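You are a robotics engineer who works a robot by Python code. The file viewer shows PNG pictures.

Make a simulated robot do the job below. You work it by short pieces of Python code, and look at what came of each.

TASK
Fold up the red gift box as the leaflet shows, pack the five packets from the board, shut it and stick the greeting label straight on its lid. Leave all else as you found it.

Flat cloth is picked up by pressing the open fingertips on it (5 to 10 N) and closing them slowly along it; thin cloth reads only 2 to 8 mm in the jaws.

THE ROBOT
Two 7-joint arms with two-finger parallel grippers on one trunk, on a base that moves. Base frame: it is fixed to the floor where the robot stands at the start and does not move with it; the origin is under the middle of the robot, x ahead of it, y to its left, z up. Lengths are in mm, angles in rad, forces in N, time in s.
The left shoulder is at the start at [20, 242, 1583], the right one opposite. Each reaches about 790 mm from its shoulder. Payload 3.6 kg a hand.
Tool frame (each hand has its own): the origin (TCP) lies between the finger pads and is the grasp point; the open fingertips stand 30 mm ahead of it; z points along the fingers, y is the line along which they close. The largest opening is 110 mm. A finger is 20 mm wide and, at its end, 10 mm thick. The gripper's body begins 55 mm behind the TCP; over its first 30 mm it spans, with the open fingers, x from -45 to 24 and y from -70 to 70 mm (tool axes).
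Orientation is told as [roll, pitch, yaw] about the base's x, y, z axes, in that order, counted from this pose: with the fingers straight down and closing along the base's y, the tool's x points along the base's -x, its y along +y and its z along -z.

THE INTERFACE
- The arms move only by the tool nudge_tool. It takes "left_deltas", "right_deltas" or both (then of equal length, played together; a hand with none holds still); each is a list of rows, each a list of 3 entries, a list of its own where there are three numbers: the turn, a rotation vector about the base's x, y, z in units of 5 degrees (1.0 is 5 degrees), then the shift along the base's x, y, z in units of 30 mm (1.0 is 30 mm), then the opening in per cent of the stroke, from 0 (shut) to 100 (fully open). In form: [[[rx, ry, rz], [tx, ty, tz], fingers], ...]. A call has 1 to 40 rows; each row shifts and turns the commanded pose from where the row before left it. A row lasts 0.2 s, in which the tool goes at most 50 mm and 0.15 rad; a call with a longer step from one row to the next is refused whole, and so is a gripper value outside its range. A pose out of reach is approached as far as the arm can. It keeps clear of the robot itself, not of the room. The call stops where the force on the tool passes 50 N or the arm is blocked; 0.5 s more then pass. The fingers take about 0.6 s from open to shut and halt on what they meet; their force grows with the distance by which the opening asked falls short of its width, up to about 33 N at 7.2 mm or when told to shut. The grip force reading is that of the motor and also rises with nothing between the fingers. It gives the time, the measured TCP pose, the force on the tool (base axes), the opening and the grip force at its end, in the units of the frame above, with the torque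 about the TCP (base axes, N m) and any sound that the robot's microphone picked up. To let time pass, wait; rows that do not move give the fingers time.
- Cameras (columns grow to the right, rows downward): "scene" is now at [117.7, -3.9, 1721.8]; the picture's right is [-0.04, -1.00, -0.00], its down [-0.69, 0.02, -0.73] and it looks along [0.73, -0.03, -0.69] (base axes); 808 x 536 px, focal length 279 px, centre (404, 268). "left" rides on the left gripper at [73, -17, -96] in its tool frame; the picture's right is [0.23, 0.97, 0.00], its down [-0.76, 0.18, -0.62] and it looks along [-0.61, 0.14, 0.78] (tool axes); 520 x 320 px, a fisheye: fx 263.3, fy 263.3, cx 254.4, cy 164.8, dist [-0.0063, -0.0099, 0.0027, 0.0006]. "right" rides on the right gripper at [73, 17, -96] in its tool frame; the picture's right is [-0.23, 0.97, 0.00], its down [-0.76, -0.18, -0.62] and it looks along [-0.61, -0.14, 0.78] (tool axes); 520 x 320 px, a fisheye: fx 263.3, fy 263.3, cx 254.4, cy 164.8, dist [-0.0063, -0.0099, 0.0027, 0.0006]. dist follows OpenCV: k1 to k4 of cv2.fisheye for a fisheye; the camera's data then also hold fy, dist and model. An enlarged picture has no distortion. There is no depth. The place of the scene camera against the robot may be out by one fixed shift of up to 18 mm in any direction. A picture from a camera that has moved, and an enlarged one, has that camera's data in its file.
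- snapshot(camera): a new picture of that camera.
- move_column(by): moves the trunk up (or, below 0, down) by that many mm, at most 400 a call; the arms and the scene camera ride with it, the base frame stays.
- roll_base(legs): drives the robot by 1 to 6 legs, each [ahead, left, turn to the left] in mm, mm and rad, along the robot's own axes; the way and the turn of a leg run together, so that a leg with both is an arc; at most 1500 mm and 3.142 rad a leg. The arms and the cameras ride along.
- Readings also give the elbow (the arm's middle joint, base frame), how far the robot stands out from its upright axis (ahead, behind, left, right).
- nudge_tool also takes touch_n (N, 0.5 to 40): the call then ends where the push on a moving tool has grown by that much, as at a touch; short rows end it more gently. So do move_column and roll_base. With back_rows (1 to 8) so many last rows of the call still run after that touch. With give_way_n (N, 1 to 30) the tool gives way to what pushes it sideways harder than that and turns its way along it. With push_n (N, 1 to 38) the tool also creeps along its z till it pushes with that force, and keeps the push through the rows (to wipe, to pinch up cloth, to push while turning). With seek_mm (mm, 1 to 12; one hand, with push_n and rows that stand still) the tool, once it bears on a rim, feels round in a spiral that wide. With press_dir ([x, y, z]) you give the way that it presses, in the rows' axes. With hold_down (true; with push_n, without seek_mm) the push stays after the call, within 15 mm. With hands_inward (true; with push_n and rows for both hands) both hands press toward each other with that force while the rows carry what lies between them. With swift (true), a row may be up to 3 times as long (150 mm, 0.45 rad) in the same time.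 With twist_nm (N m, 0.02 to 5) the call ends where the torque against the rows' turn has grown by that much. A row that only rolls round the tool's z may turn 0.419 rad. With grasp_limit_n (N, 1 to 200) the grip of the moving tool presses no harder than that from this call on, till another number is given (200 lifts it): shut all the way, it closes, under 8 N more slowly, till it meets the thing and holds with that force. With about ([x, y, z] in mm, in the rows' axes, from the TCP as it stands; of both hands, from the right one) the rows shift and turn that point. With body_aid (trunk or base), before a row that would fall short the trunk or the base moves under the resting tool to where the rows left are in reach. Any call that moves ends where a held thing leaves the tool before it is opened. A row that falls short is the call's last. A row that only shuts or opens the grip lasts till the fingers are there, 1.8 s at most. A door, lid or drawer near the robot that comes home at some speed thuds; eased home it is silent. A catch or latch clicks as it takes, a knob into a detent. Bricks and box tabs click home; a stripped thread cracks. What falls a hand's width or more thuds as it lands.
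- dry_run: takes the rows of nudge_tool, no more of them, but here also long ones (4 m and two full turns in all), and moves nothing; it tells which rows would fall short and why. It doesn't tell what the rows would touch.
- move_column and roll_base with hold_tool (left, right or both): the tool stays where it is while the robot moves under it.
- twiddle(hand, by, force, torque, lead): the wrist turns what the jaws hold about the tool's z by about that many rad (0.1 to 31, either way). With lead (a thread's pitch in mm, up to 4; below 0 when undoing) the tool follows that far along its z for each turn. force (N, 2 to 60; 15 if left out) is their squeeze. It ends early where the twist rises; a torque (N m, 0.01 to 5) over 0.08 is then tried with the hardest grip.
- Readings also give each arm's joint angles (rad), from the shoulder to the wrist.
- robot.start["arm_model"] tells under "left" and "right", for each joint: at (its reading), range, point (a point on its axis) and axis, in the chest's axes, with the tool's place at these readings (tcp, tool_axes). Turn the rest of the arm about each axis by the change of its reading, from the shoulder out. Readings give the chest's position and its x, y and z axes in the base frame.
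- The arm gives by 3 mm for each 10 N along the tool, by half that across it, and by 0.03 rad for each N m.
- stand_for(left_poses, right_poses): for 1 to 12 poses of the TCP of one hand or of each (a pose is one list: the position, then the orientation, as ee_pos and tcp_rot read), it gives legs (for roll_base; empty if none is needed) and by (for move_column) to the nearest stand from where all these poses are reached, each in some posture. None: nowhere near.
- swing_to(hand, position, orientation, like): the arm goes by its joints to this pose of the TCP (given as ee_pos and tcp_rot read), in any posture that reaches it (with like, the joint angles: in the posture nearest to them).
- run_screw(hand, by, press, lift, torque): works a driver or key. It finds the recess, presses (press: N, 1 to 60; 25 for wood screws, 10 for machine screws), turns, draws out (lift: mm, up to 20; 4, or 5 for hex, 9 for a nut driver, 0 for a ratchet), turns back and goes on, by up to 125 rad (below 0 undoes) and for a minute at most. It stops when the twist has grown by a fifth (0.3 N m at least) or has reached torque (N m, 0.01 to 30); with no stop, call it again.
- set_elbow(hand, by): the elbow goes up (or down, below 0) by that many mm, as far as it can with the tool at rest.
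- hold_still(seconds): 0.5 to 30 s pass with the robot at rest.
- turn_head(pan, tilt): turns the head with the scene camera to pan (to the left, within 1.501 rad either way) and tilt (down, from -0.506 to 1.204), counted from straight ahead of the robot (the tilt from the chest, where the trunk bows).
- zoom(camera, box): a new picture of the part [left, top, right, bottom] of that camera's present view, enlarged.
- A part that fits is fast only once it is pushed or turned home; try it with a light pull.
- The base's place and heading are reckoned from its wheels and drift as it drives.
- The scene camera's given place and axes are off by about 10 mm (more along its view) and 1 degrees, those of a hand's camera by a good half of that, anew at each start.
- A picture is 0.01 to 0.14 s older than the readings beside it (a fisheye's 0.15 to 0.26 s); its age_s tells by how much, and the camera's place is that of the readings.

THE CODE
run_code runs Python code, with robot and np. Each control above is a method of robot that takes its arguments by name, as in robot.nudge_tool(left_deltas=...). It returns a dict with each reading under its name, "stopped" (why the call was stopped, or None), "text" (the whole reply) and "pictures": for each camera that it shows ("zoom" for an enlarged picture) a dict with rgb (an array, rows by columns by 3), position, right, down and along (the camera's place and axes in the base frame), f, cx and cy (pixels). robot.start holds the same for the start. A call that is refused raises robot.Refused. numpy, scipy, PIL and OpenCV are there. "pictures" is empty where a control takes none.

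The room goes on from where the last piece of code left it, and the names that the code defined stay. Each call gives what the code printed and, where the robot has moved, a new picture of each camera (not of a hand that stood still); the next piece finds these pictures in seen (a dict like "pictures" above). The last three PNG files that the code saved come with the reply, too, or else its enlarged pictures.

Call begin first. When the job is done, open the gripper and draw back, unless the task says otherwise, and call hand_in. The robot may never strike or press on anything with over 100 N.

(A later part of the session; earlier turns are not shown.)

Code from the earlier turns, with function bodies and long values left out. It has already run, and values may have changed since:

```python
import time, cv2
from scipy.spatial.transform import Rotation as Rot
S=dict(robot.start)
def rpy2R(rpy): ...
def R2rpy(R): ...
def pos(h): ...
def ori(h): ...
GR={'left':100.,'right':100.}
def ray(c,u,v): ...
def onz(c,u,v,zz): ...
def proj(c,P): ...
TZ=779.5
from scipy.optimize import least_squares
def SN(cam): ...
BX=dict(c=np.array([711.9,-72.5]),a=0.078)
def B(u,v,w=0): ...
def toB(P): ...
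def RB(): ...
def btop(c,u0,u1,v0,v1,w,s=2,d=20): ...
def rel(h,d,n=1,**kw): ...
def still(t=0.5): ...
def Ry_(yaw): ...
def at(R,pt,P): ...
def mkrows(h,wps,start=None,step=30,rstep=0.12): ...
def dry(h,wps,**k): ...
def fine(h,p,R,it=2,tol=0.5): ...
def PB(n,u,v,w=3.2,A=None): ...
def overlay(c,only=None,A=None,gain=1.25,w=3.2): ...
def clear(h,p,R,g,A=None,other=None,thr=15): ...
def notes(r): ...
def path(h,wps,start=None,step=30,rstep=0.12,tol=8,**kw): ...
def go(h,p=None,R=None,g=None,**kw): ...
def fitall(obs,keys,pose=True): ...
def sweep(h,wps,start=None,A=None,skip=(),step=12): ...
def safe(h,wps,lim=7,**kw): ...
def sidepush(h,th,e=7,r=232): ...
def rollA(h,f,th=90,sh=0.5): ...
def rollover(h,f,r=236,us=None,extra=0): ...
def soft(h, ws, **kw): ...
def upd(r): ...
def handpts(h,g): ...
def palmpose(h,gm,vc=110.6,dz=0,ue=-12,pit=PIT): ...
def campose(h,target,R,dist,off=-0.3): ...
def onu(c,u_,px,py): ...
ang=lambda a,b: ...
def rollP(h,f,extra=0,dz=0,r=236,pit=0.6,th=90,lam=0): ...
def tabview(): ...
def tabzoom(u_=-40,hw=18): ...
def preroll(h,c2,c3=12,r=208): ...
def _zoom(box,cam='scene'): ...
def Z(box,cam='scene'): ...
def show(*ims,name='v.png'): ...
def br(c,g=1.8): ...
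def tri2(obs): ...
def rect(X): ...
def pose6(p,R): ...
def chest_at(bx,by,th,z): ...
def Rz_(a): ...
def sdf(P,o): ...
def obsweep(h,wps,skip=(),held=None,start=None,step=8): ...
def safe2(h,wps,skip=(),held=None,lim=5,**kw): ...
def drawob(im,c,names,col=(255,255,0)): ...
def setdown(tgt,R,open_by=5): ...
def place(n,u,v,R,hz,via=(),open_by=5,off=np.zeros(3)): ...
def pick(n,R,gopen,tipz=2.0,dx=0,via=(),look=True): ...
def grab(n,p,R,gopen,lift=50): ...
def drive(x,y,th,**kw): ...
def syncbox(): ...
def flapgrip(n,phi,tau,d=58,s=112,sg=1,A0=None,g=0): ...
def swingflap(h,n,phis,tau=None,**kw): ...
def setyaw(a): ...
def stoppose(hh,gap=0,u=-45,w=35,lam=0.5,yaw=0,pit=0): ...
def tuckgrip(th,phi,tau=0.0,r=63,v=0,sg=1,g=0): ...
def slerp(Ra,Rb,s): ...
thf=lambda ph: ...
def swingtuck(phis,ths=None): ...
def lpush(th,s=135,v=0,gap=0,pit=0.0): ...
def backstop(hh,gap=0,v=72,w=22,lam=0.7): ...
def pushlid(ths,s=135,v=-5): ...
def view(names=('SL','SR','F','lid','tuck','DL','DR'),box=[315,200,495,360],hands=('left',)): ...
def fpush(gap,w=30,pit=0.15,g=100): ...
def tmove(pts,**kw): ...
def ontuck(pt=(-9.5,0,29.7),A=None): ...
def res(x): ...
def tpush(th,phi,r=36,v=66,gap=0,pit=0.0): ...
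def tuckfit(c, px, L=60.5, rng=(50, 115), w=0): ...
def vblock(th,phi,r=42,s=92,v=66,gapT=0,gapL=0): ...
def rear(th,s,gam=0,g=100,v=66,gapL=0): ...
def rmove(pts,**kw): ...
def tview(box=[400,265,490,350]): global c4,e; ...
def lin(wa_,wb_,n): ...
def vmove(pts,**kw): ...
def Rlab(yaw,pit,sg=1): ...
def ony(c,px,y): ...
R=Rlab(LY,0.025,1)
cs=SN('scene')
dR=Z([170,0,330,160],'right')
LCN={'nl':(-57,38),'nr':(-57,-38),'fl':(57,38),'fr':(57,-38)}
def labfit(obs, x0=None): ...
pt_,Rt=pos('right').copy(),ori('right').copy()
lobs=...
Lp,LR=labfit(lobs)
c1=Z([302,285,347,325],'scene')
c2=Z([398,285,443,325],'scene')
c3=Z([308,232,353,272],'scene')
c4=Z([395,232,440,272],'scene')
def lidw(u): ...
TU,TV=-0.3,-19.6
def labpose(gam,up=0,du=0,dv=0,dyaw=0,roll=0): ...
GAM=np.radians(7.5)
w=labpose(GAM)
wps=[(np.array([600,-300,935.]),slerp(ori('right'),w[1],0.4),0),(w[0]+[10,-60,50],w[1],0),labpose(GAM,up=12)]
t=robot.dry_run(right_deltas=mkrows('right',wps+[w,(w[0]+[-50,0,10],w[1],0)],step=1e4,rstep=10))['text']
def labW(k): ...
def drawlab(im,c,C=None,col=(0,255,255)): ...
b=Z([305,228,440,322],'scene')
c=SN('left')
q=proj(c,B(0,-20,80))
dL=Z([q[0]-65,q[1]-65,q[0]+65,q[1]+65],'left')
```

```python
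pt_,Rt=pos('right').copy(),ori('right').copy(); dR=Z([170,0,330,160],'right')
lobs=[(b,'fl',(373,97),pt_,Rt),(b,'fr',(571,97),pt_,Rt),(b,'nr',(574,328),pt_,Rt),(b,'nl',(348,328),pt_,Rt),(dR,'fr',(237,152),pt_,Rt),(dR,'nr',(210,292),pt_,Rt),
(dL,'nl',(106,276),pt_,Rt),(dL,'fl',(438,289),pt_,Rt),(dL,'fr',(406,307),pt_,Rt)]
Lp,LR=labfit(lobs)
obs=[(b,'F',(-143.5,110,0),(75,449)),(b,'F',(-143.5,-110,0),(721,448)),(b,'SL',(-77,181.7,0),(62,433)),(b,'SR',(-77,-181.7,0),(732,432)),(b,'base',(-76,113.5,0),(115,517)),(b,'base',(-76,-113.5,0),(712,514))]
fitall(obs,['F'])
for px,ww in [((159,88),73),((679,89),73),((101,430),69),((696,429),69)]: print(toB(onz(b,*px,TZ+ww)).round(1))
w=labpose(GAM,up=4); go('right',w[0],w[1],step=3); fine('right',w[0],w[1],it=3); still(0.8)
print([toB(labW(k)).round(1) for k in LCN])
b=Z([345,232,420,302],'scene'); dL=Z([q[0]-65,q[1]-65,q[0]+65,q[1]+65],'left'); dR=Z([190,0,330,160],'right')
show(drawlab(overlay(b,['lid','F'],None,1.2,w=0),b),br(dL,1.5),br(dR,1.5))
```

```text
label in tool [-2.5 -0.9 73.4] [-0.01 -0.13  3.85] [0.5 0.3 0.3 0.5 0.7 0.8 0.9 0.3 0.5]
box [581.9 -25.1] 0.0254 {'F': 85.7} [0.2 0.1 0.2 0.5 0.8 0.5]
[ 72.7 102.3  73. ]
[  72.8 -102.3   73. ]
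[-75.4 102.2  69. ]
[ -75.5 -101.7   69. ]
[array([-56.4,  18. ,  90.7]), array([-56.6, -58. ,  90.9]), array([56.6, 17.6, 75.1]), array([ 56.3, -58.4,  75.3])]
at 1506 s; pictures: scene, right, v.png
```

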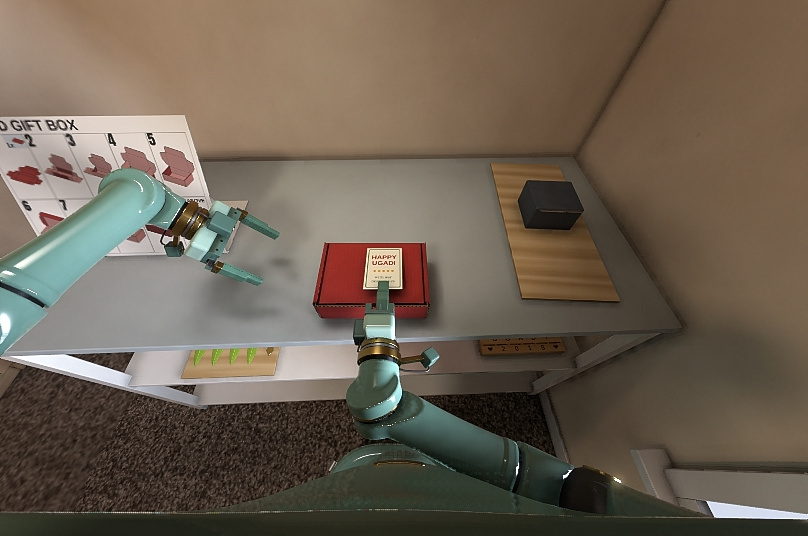

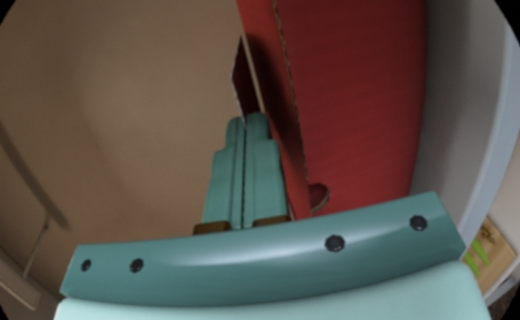

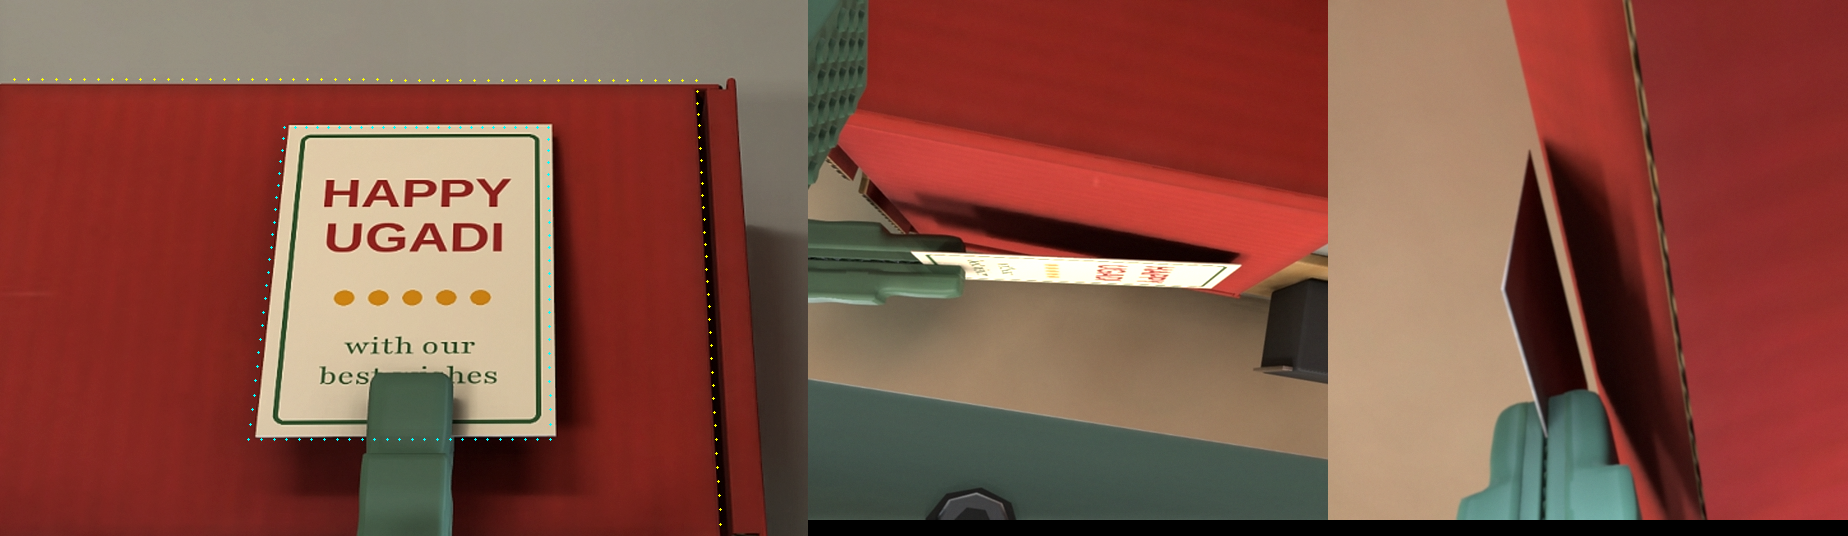

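```python
w=labpose(GAM,up=3,du=-0.7,dv=1.3); go('right',w[0],w[1],step=2); fine('right',w[0],w[1],it=2)
ims=[]
for up in [1.5,0,-1.2]:
    w=labpose(GAM,up=up,du=-0.7,dv=1.3); r=go('right',w[0],w[1],step=1); still(1.0)
    print(up,[toB(labW(k)).round(1).tolist() for k in ['fl','fr']],np.round(S['right_mean force'],2),S['right_opening'])
    ims.append(br(Z([215,20,285,130],'right'),1.6))
    if np.linalg.norm(S['right_mean force'])>1.5: break
show(*ims)
```

```text
1.5 [[55.4, 18.7, 73.7], [55.4, -57.3, 73.3]] [-0.07  0.04 -0.02] 0.0
0 [[55.6, 21.5, 72.3], [55.5, -54.5, 71.9]] [ 0.08  0.11 -0.01] 0.0
-1.2 [[56.1, 19.1, 72.9], [56.1, -56.9, 73.3]] [ 0.15  0.03 -0.35] 0.0
at 1513 s; pictures: scene, right, v.png
```

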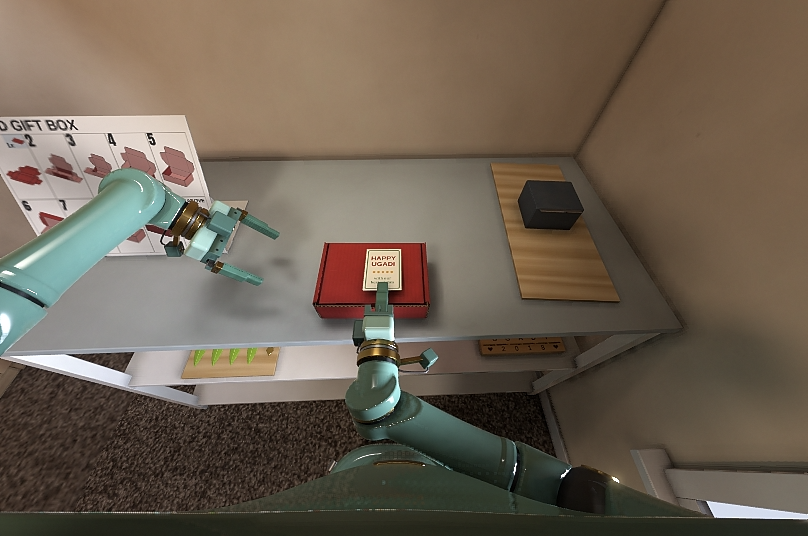

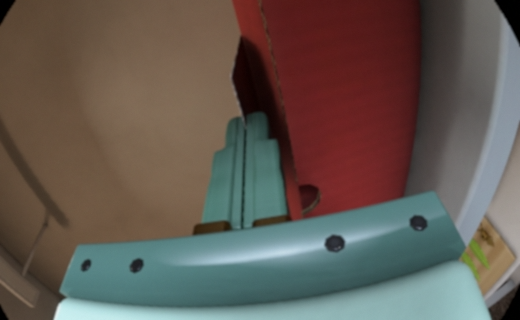

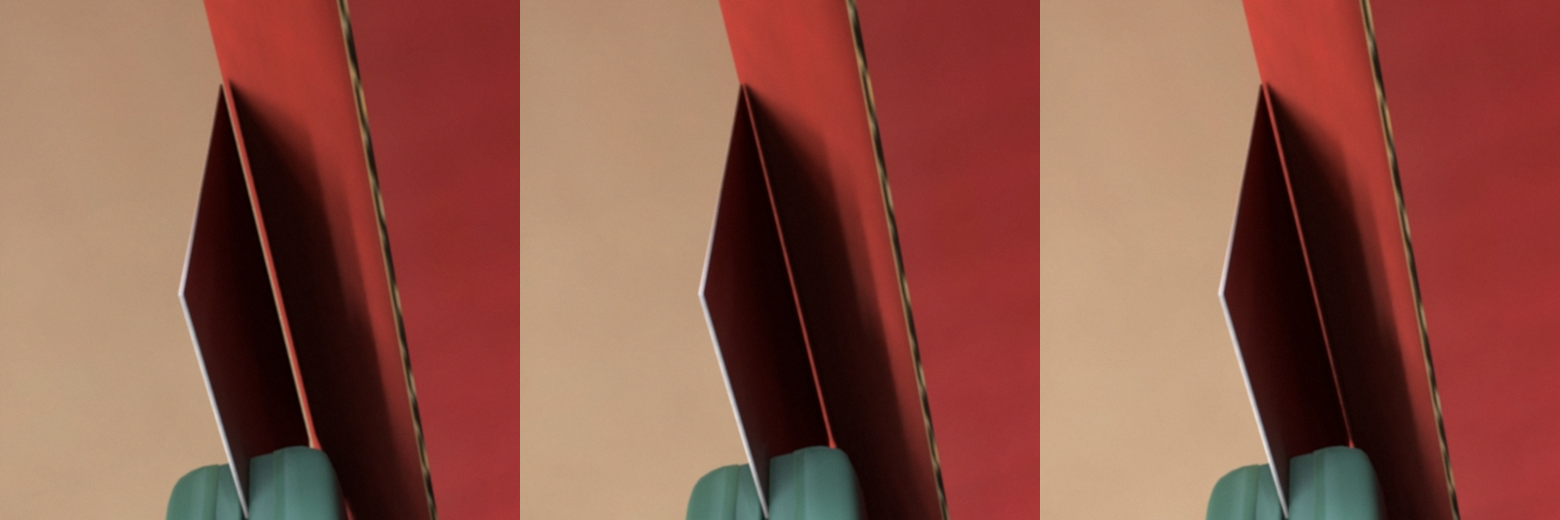

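```python
ims=[]
for up in [-2.0,-2.8]:
    w=labpose(np.radians(8.3),up=up,du=-0.5,dv=1.3); r=go('right',w[0],w[1],step=1); still(1.0)
    print(up,[toB(labW(k)).round(1).tolist() for k in ['fl','fr']],np.round(S['right_mean force'],2),S['right_opening'])
    ims.append(br(Z([215,20,285,130],'right'),1.6))
    if np.linalg.norm(S['right_mean force'])>0.8 or toB(labW('fl'))[2]<71.3: break
b=Z([345,232,420,302],'scene')
show(*ims,drawlab(overlay(b,['lid','F'],None,1.2,w=0),b))
```

```text
-2.0 [[56.5, 19.4, 71.7], [56.4, -56.6, 71.9]] [-0.17 -0.6   1.35] 0.0
at 1515 s; pictures: scene, v.png
```

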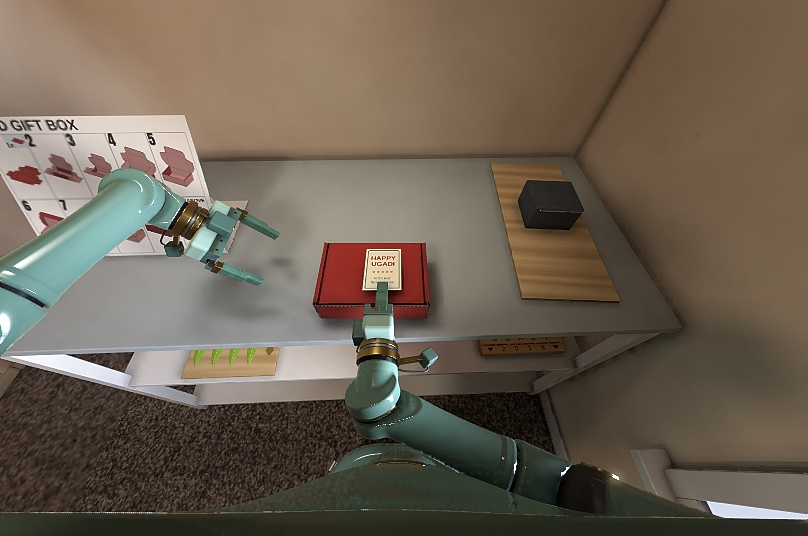

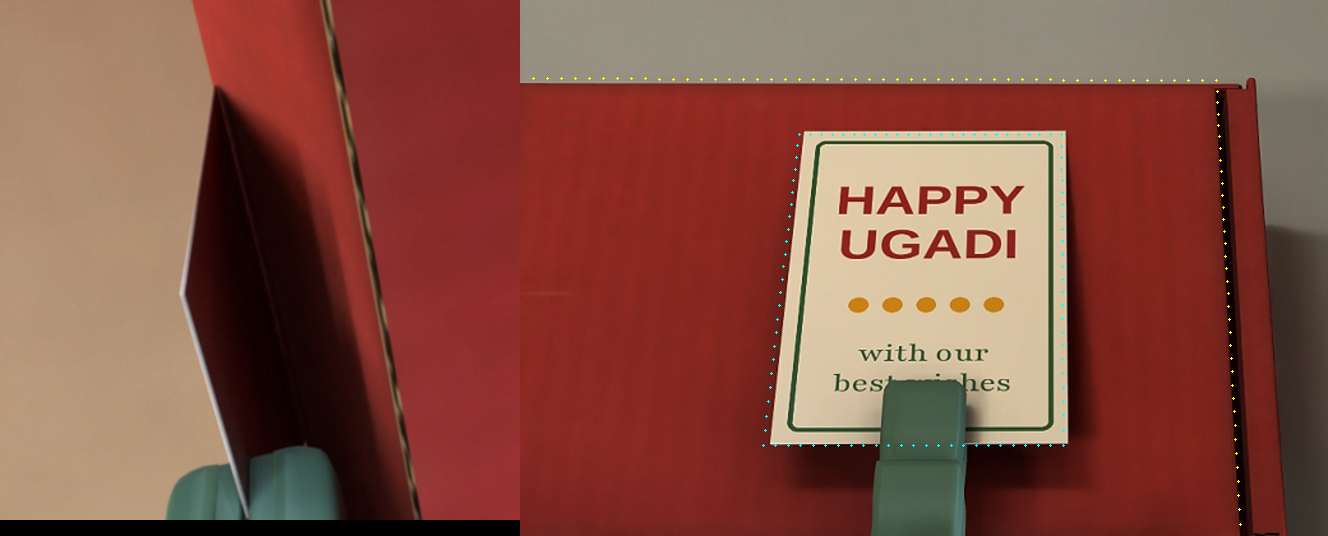

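```python
def lv():
    return br(Z([350,236,418,300],'scene'),1.2),br(Z([q[0]-65,q[1]-50,q[0]+65,q[1]+50],'left'),1.5)
Cfix=[labW(k) for k in ['nl','nr','fr','fl']]
GR['right']=5
r=upd(robot.nudge_tool(right_deltas=[[[0,0,0],[0,0,0],5.0],[[0,0,0],[0,0,1.0/30],5.0],[[0,0,0],[0,0,0],5.0],[[0,0,0],[0,0,0],5.0]])); notes(r); print(r['stopped'])
still(1); print(S['right_opening'],np.round(S['right_mean force'],2),toB(pos('right')).round(1))
i1=lv()
zt=ori('right')[:,2]
r=rel('right',-zt*4,4); notes(r); still(1); print(S['right_opening'],np.round(S['right_mean force'],2),toB(pos('right')).round(1))
i2=lv()
show(i1[0],i2[0]); show(i1[1],i2[1],br(Z([215,20,285,130],'right'),1.6),name='w.png')
```

```text
None
5.8 [ 0.09 -0.05  0.03] [-72.1 -20.7  87.8]
5.8 [-0.18  0.16 -0.02] [-77.  -21.2  89.3]
at 1519 s; pictures: scene, right, v.png, w.png
```

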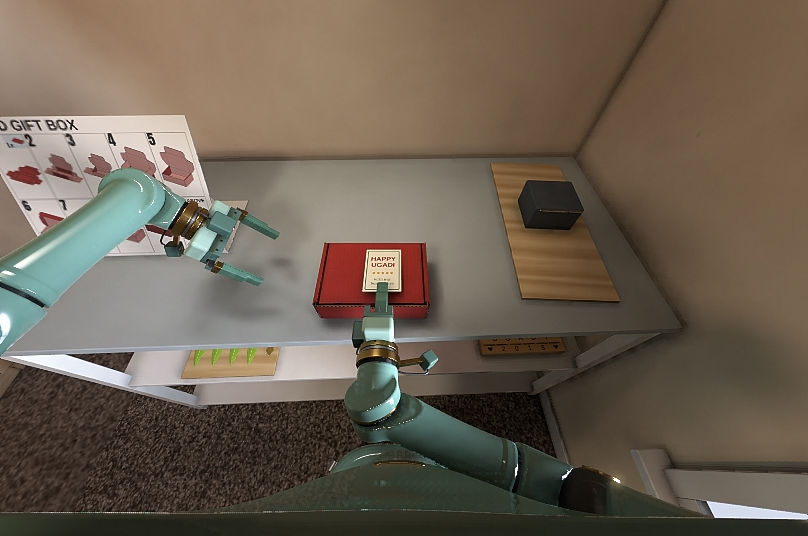

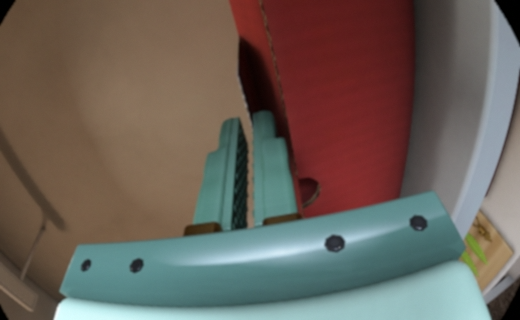

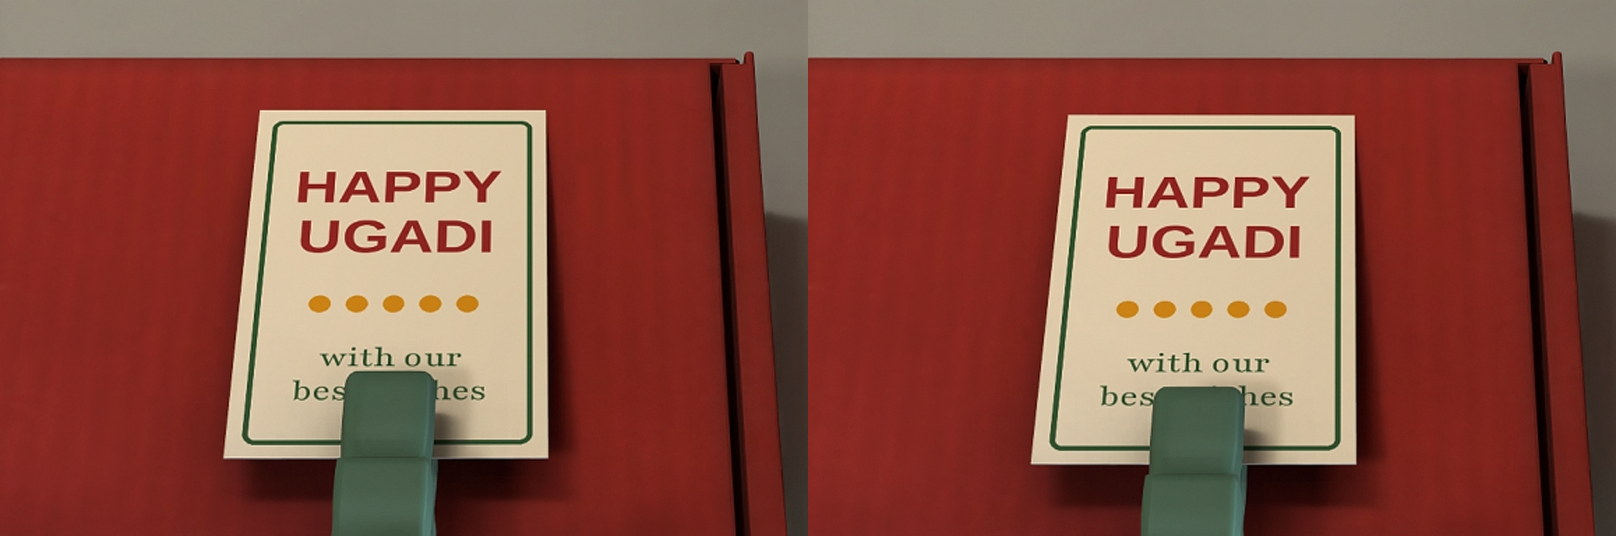

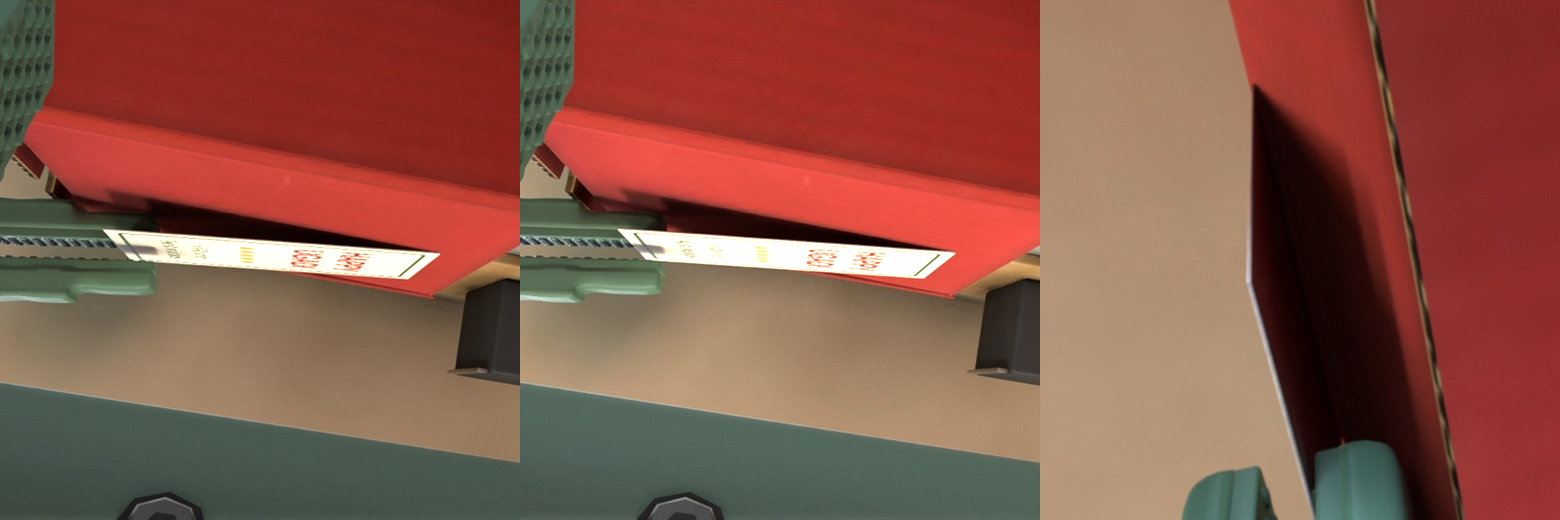

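```python
b=Z([350,236,418,300],'scene')
for px,ww in [((260,115),72.3),((547,115),72.3),((223,464),83),((549,464),83)]: print(toB(onz(b,*px,TZ+ww)).round(1))
R0=ori('right'); g0=S['right_opening']; print(R0[:,1])
piv=pos('right')+R0@np.array([0,g0/2,20.0]); print(toB(piv).round(1))
R1=Rlab(BX['a'],np.radians(29),1)
wps=[]
for s_ in np.linspace(0,1,9)[1:]:
    Rk=slerp(R0,R1,s_); g=g0+(15-g0)*min(1,s_*2); wps.append((at(Rk,[0,g/2,20.0],piv+RB()@np.array([1.0*s_,0,2.5*s_])),Rk,g/1.1))
print(clear('right',*wps[-1],thr=12),sweep('right',wps))
t=robot.dry_run(right_deltas=mkrows('right',wps+[(wps[-1][0]+[-40,0,5],R1,15)],step=1e4,rstep=10))['text']; print(t); assert 'every row' in t
path('right',wps,step=3,rstep=0.025); still(1); print(np.round(S['right_mean force'],2),(pos('right')-wps[-1][0]).round(1))
i1=lv(); show(i1[0],i1[1],br(Z([200,20,310,150],'right'),1.6))
```

```text
[55.3 17.9 72.3]
[ 55.5 -57.9  72.3]
[-56.8  18.3  83. ]
[-56.9 -57.6  83. ]
[-0.14632907 -0.07400707 -0.98646376]
[-57.6 -21.5  83.5]
f+/F:9 f+/lid:4 f+/tuck:9 (np.float64(-1.5), 'body/SR s=0.24')
every row is in reach
[-0.21 -0.05  0.36] [-0.3  0.8 -1.9]
at 1541 s; pictures: scene, right, v.png
```

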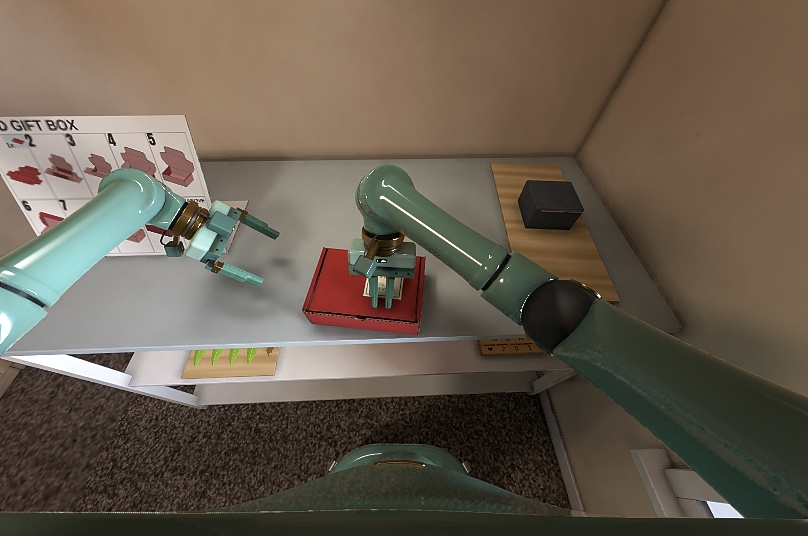

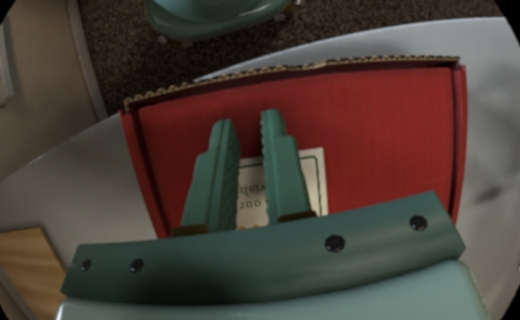

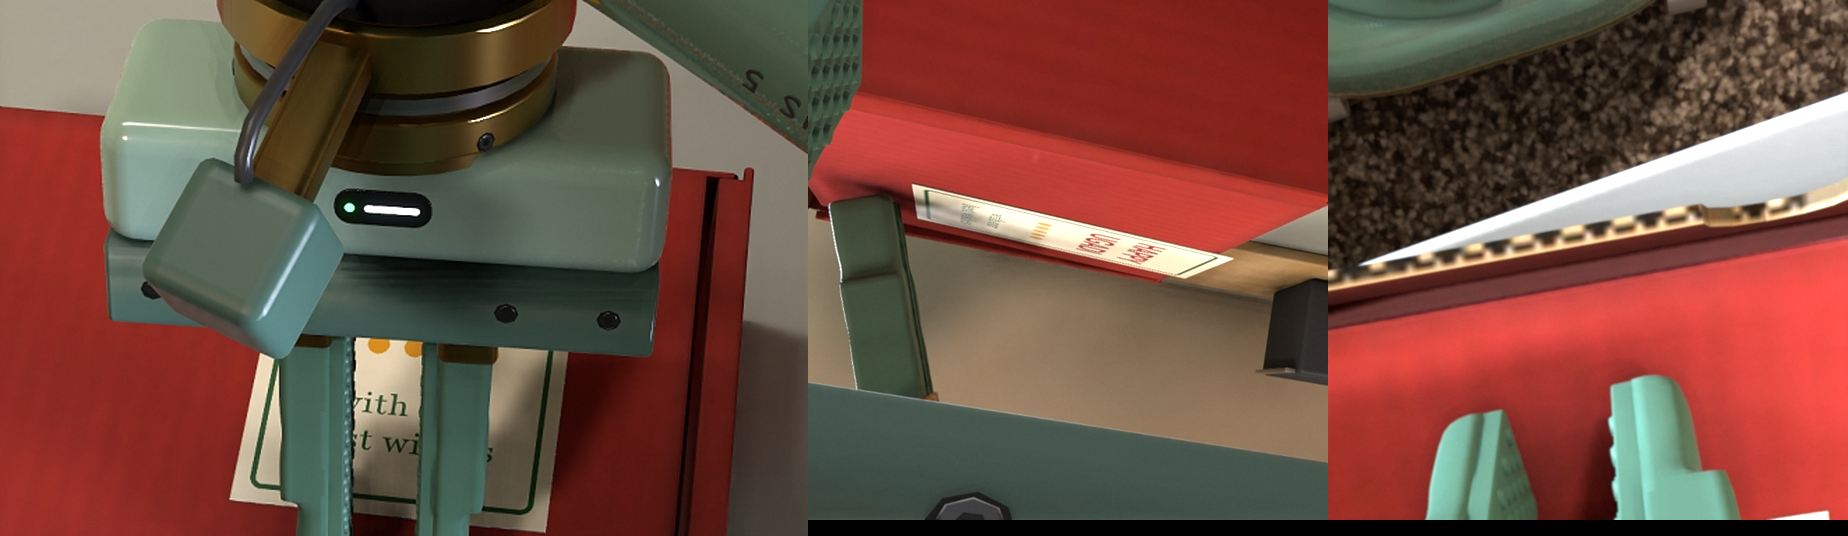

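```python
import inspect
print(pos('right'), R2rpy(ori('right')), S.get('right_opening'))
for k,v in S.items():
    if k not in ('text','pictures'): print(k, v if not isinstance(v,str) else v[:100])
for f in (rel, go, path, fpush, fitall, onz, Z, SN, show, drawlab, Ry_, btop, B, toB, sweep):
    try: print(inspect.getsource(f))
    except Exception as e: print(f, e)
```

```text
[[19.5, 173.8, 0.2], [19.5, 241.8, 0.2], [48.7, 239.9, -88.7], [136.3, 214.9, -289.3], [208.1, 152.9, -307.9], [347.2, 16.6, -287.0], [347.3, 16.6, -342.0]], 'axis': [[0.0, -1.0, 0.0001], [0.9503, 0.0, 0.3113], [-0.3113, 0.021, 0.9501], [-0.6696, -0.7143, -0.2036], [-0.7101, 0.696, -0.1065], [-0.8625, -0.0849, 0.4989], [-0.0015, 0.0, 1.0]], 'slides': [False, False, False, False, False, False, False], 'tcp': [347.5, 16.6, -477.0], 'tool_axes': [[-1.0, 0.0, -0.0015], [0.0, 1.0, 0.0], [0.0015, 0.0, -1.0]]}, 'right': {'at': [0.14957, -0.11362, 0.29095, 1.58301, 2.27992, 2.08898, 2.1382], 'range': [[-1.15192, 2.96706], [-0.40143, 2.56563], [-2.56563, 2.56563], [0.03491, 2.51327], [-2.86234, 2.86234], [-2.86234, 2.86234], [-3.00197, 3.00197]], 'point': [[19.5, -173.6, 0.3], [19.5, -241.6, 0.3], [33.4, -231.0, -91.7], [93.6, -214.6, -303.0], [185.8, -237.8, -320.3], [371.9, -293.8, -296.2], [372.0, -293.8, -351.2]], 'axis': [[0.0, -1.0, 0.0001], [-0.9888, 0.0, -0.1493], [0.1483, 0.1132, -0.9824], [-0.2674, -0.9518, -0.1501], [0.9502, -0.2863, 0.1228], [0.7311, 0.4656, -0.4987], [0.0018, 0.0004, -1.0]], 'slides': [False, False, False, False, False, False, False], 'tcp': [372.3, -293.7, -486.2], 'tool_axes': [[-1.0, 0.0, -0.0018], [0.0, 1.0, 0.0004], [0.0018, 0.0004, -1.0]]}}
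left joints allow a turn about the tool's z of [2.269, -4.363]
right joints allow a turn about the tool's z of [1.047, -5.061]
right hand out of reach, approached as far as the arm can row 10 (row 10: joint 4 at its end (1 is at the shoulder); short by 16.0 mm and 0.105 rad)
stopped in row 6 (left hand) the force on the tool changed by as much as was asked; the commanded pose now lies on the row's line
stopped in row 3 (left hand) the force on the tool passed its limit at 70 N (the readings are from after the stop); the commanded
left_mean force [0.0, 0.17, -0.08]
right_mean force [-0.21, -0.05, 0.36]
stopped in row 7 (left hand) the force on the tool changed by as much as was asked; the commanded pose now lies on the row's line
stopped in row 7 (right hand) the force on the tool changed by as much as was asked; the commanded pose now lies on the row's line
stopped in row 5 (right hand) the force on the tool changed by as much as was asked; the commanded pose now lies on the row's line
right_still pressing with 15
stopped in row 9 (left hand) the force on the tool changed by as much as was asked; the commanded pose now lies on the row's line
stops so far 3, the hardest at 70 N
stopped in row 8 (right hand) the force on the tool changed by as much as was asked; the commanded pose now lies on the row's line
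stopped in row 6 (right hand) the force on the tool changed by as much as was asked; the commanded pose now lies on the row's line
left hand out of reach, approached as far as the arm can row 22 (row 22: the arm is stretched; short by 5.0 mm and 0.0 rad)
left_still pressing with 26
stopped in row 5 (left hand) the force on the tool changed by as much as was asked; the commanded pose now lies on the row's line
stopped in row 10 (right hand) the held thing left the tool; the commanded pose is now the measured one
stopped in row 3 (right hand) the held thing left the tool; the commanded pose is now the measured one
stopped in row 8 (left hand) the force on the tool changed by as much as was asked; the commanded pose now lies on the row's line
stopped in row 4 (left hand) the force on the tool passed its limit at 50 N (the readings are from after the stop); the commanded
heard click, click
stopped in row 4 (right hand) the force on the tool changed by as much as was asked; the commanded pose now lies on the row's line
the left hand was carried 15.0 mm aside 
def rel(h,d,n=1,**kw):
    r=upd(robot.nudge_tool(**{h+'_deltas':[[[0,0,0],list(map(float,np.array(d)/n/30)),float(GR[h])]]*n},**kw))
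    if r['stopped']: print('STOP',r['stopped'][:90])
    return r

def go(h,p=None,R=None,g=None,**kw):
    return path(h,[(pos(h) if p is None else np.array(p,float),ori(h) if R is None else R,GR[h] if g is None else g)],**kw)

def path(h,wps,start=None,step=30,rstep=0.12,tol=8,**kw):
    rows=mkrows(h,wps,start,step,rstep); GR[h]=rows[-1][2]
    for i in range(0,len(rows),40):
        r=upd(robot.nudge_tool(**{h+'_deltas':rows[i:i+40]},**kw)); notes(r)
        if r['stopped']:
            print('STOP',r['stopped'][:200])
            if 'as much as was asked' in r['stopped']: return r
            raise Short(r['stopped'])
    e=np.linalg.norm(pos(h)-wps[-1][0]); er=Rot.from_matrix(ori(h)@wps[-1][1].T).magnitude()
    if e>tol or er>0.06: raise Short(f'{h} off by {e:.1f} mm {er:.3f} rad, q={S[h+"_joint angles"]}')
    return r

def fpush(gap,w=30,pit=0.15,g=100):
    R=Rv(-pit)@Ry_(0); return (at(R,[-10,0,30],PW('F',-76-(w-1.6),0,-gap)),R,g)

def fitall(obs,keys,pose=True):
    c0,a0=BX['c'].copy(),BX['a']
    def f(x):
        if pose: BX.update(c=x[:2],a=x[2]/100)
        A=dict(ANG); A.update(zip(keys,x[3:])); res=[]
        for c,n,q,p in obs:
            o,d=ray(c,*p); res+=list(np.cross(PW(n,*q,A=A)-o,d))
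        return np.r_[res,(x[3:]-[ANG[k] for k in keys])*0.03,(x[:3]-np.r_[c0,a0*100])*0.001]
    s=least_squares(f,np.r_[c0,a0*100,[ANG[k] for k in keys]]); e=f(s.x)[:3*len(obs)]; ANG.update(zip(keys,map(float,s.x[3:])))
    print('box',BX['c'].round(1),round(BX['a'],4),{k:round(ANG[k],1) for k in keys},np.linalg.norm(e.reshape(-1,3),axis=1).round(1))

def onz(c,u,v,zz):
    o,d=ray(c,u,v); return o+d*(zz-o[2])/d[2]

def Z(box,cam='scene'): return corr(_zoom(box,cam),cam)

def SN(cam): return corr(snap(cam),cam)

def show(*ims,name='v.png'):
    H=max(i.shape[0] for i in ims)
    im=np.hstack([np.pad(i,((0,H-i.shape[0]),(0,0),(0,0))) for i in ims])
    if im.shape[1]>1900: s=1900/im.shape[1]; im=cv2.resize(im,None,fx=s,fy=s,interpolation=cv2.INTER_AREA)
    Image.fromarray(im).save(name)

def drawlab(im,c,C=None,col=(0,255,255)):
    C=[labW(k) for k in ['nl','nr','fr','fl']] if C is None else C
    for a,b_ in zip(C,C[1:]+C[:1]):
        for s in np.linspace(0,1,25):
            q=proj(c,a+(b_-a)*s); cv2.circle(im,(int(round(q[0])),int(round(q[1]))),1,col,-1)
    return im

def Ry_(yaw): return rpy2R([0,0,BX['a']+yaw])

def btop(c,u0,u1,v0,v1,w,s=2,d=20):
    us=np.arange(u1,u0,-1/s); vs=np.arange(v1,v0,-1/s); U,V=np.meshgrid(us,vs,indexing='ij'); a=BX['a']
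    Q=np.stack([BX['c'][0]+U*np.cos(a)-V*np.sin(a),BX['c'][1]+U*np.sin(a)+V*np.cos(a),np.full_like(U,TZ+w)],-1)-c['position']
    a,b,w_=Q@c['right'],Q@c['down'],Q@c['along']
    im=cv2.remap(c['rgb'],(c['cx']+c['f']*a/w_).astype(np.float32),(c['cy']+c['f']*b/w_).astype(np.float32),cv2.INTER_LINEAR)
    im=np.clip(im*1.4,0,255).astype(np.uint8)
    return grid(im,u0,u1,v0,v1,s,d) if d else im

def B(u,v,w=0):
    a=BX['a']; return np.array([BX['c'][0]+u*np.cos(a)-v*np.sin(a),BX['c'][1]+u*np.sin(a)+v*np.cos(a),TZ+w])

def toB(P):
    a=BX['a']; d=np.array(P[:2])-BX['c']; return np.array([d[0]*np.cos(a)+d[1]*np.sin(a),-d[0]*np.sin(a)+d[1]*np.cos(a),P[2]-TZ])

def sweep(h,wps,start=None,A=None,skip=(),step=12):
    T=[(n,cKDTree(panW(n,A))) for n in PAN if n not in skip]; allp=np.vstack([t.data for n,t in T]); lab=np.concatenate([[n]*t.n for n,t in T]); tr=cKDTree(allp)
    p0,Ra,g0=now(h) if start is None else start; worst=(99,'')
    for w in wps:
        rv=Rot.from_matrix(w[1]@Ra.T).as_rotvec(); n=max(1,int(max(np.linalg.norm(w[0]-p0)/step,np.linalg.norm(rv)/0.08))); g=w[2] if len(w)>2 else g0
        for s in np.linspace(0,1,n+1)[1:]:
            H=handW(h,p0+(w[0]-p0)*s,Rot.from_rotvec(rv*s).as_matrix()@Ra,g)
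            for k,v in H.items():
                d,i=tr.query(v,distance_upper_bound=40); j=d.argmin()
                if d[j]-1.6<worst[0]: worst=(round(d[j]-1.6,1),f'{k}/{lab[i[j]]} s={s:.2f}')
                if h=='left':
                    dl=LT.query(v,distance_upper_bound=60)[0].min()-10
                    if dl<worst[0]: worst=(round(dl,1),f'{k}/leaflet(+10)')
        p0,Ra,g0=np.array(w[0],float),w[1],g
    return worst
at 1541 s; pictures: none, as the robot has not moved
```

```python
print(pos('right'), R2rpy(ori('right')), S.get('right_opening'), GR)
print(S['right_joint angles'])
cS=SN('scene'); cL=SN('left'); cR=SN('right')
pc=proj(cS,B(0,0,70)); print(pc)
z1=Z([int(pc[0]-90),int(pc[1]-50),int(pc[0]+90),int(pc[1]+70)])
show(z1['rgb'],name='a.png'); show(cL['rgb'],cR['rgb'],name='b.png')
```

```text
[511.7 -47.6 879.8] [ 1.44648916 -0.99486986 -0.00899484] 15.3 {'left': 100.0, 'right': 13.636363636363635}
[0.941, -0.068, -0.981, 1.215, 1.93, -2.457, 2.025]
[373.75588403 271.10100374]
at 1541 s; pictures: a.png, b.png
```

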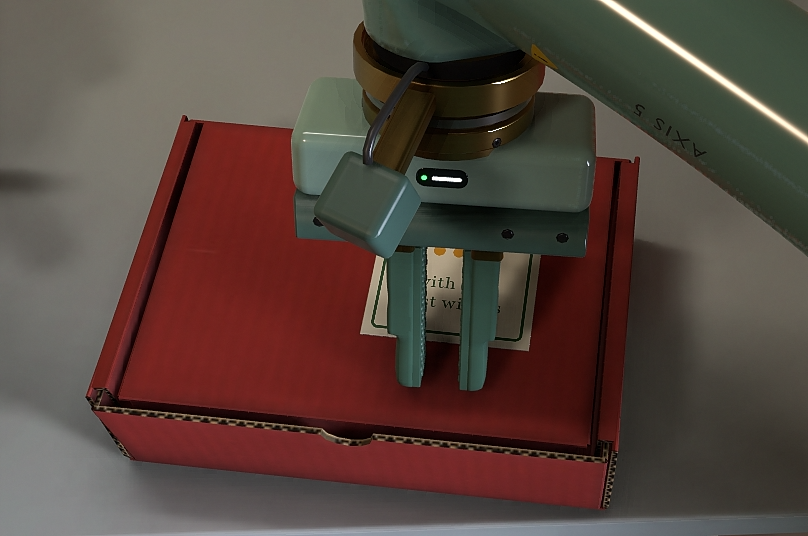

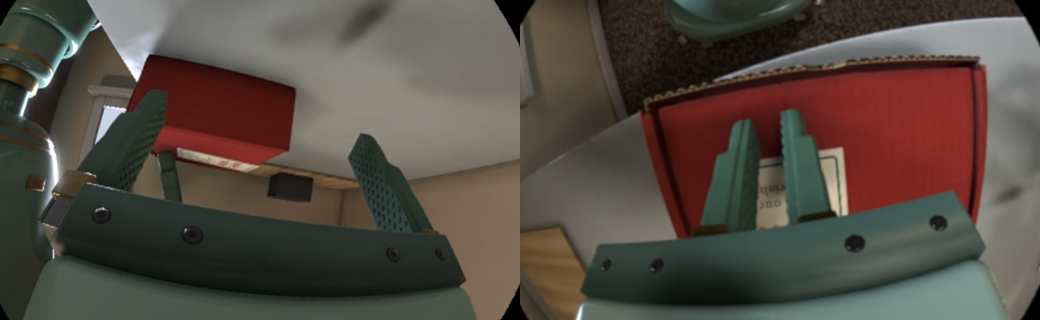

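```python
R0=np.diag([-1.,1.,-1.]); R0.setflags(write=False)
print(R2rpy(ori('right')),R2rpy(ori('left')))
rel('right',[0,0,60],4)
print(pos('right'),R2rpy(ori('right')),S['right_joint angles'],S['right_elbow'])
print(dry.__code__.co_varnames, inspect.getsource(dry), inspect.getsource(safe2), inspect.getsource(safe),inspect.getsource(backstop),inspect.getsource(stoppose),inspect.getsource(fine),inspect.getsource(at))
print(TU,TV,LCN)
```

```text
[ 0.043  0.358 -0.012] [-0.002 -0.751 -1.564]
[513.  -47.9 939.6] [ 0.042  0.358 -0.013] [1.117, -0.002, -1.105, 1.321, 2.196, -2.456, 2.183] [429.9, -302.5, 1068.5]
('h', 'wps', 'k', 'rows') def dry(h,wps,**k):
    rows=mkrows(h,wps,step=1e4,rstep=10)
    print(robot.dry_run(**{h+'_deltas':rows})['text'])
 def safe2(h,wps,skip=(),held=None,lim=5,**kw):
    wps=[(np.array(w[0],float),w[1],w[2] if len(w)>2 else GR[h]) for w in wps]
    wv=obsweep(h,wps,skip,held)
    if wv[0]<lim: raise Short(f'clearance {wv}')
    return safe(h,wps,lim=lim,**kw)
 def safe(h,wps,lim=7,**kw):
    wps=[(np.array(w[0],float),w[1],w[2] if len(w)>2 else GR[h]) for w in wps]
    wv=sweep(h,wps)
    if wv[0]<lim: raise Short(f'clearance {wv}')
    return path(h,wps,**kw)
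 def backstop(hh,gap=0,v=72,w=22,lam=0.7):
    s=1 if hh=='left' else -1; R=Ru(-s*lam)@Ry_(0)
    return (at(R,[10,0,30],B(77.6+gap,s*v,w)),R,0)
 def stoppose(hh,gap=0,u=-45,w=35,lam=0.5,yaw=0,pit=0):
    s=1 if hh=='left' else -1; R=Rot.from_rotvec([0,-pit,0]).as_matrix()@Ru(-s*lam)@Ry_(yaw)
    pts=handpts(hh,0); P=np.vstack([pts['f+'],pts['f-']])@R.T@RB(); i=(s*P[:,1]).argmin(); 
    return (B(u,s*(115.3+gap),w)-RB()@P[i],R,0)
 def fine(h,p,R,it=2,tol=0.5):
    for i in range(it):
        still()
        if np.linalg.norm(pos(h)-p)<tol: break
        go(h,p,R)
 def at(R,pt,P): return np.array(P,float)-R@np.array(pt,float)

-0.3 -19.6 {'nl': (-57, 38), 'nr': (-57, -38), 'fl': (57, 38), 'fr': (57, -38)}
at 1542 s; pictures: scene, right
```

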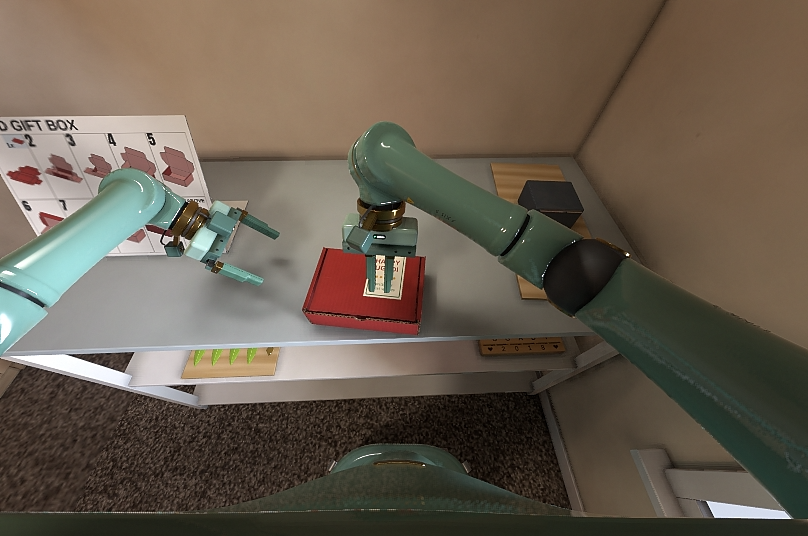

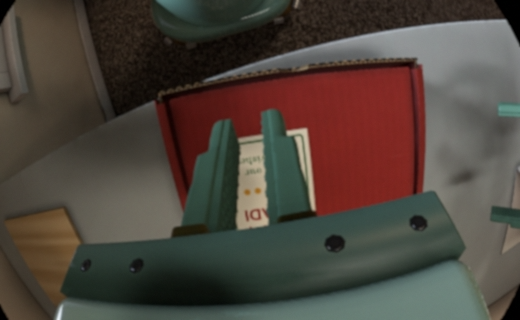

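```python
wp=[(np.array([520,-215,960.]),rpy2R([0,0.1,0]),GR['right'])]
dry('right',wp)
path('right',wp)
print(pos('right'),S['right_elbow'],S['right_joint angles'])
cS=SN('scene'); pc=proj(cS,B(0,0,70))
z1=Z([int(pc[0]-90),int(pc[1]-45),int(pc[0]+80),int(pc[1]+75)])
im=cv2.resize(br(z1,1.3),None,fx=2,fy=2,interpolation=cv2.INTER_CUBIC)
show(im,name='a.png')
```

```text
every row is in reach
[ 518.4 -213.6  960.4] [407.8, -461.6, 1078.9] [1.1, 0.525, -1.086, 1.876, 2.159, -2.428, 2.136]
at 1544 s; pictures: scene, right, a.png
```

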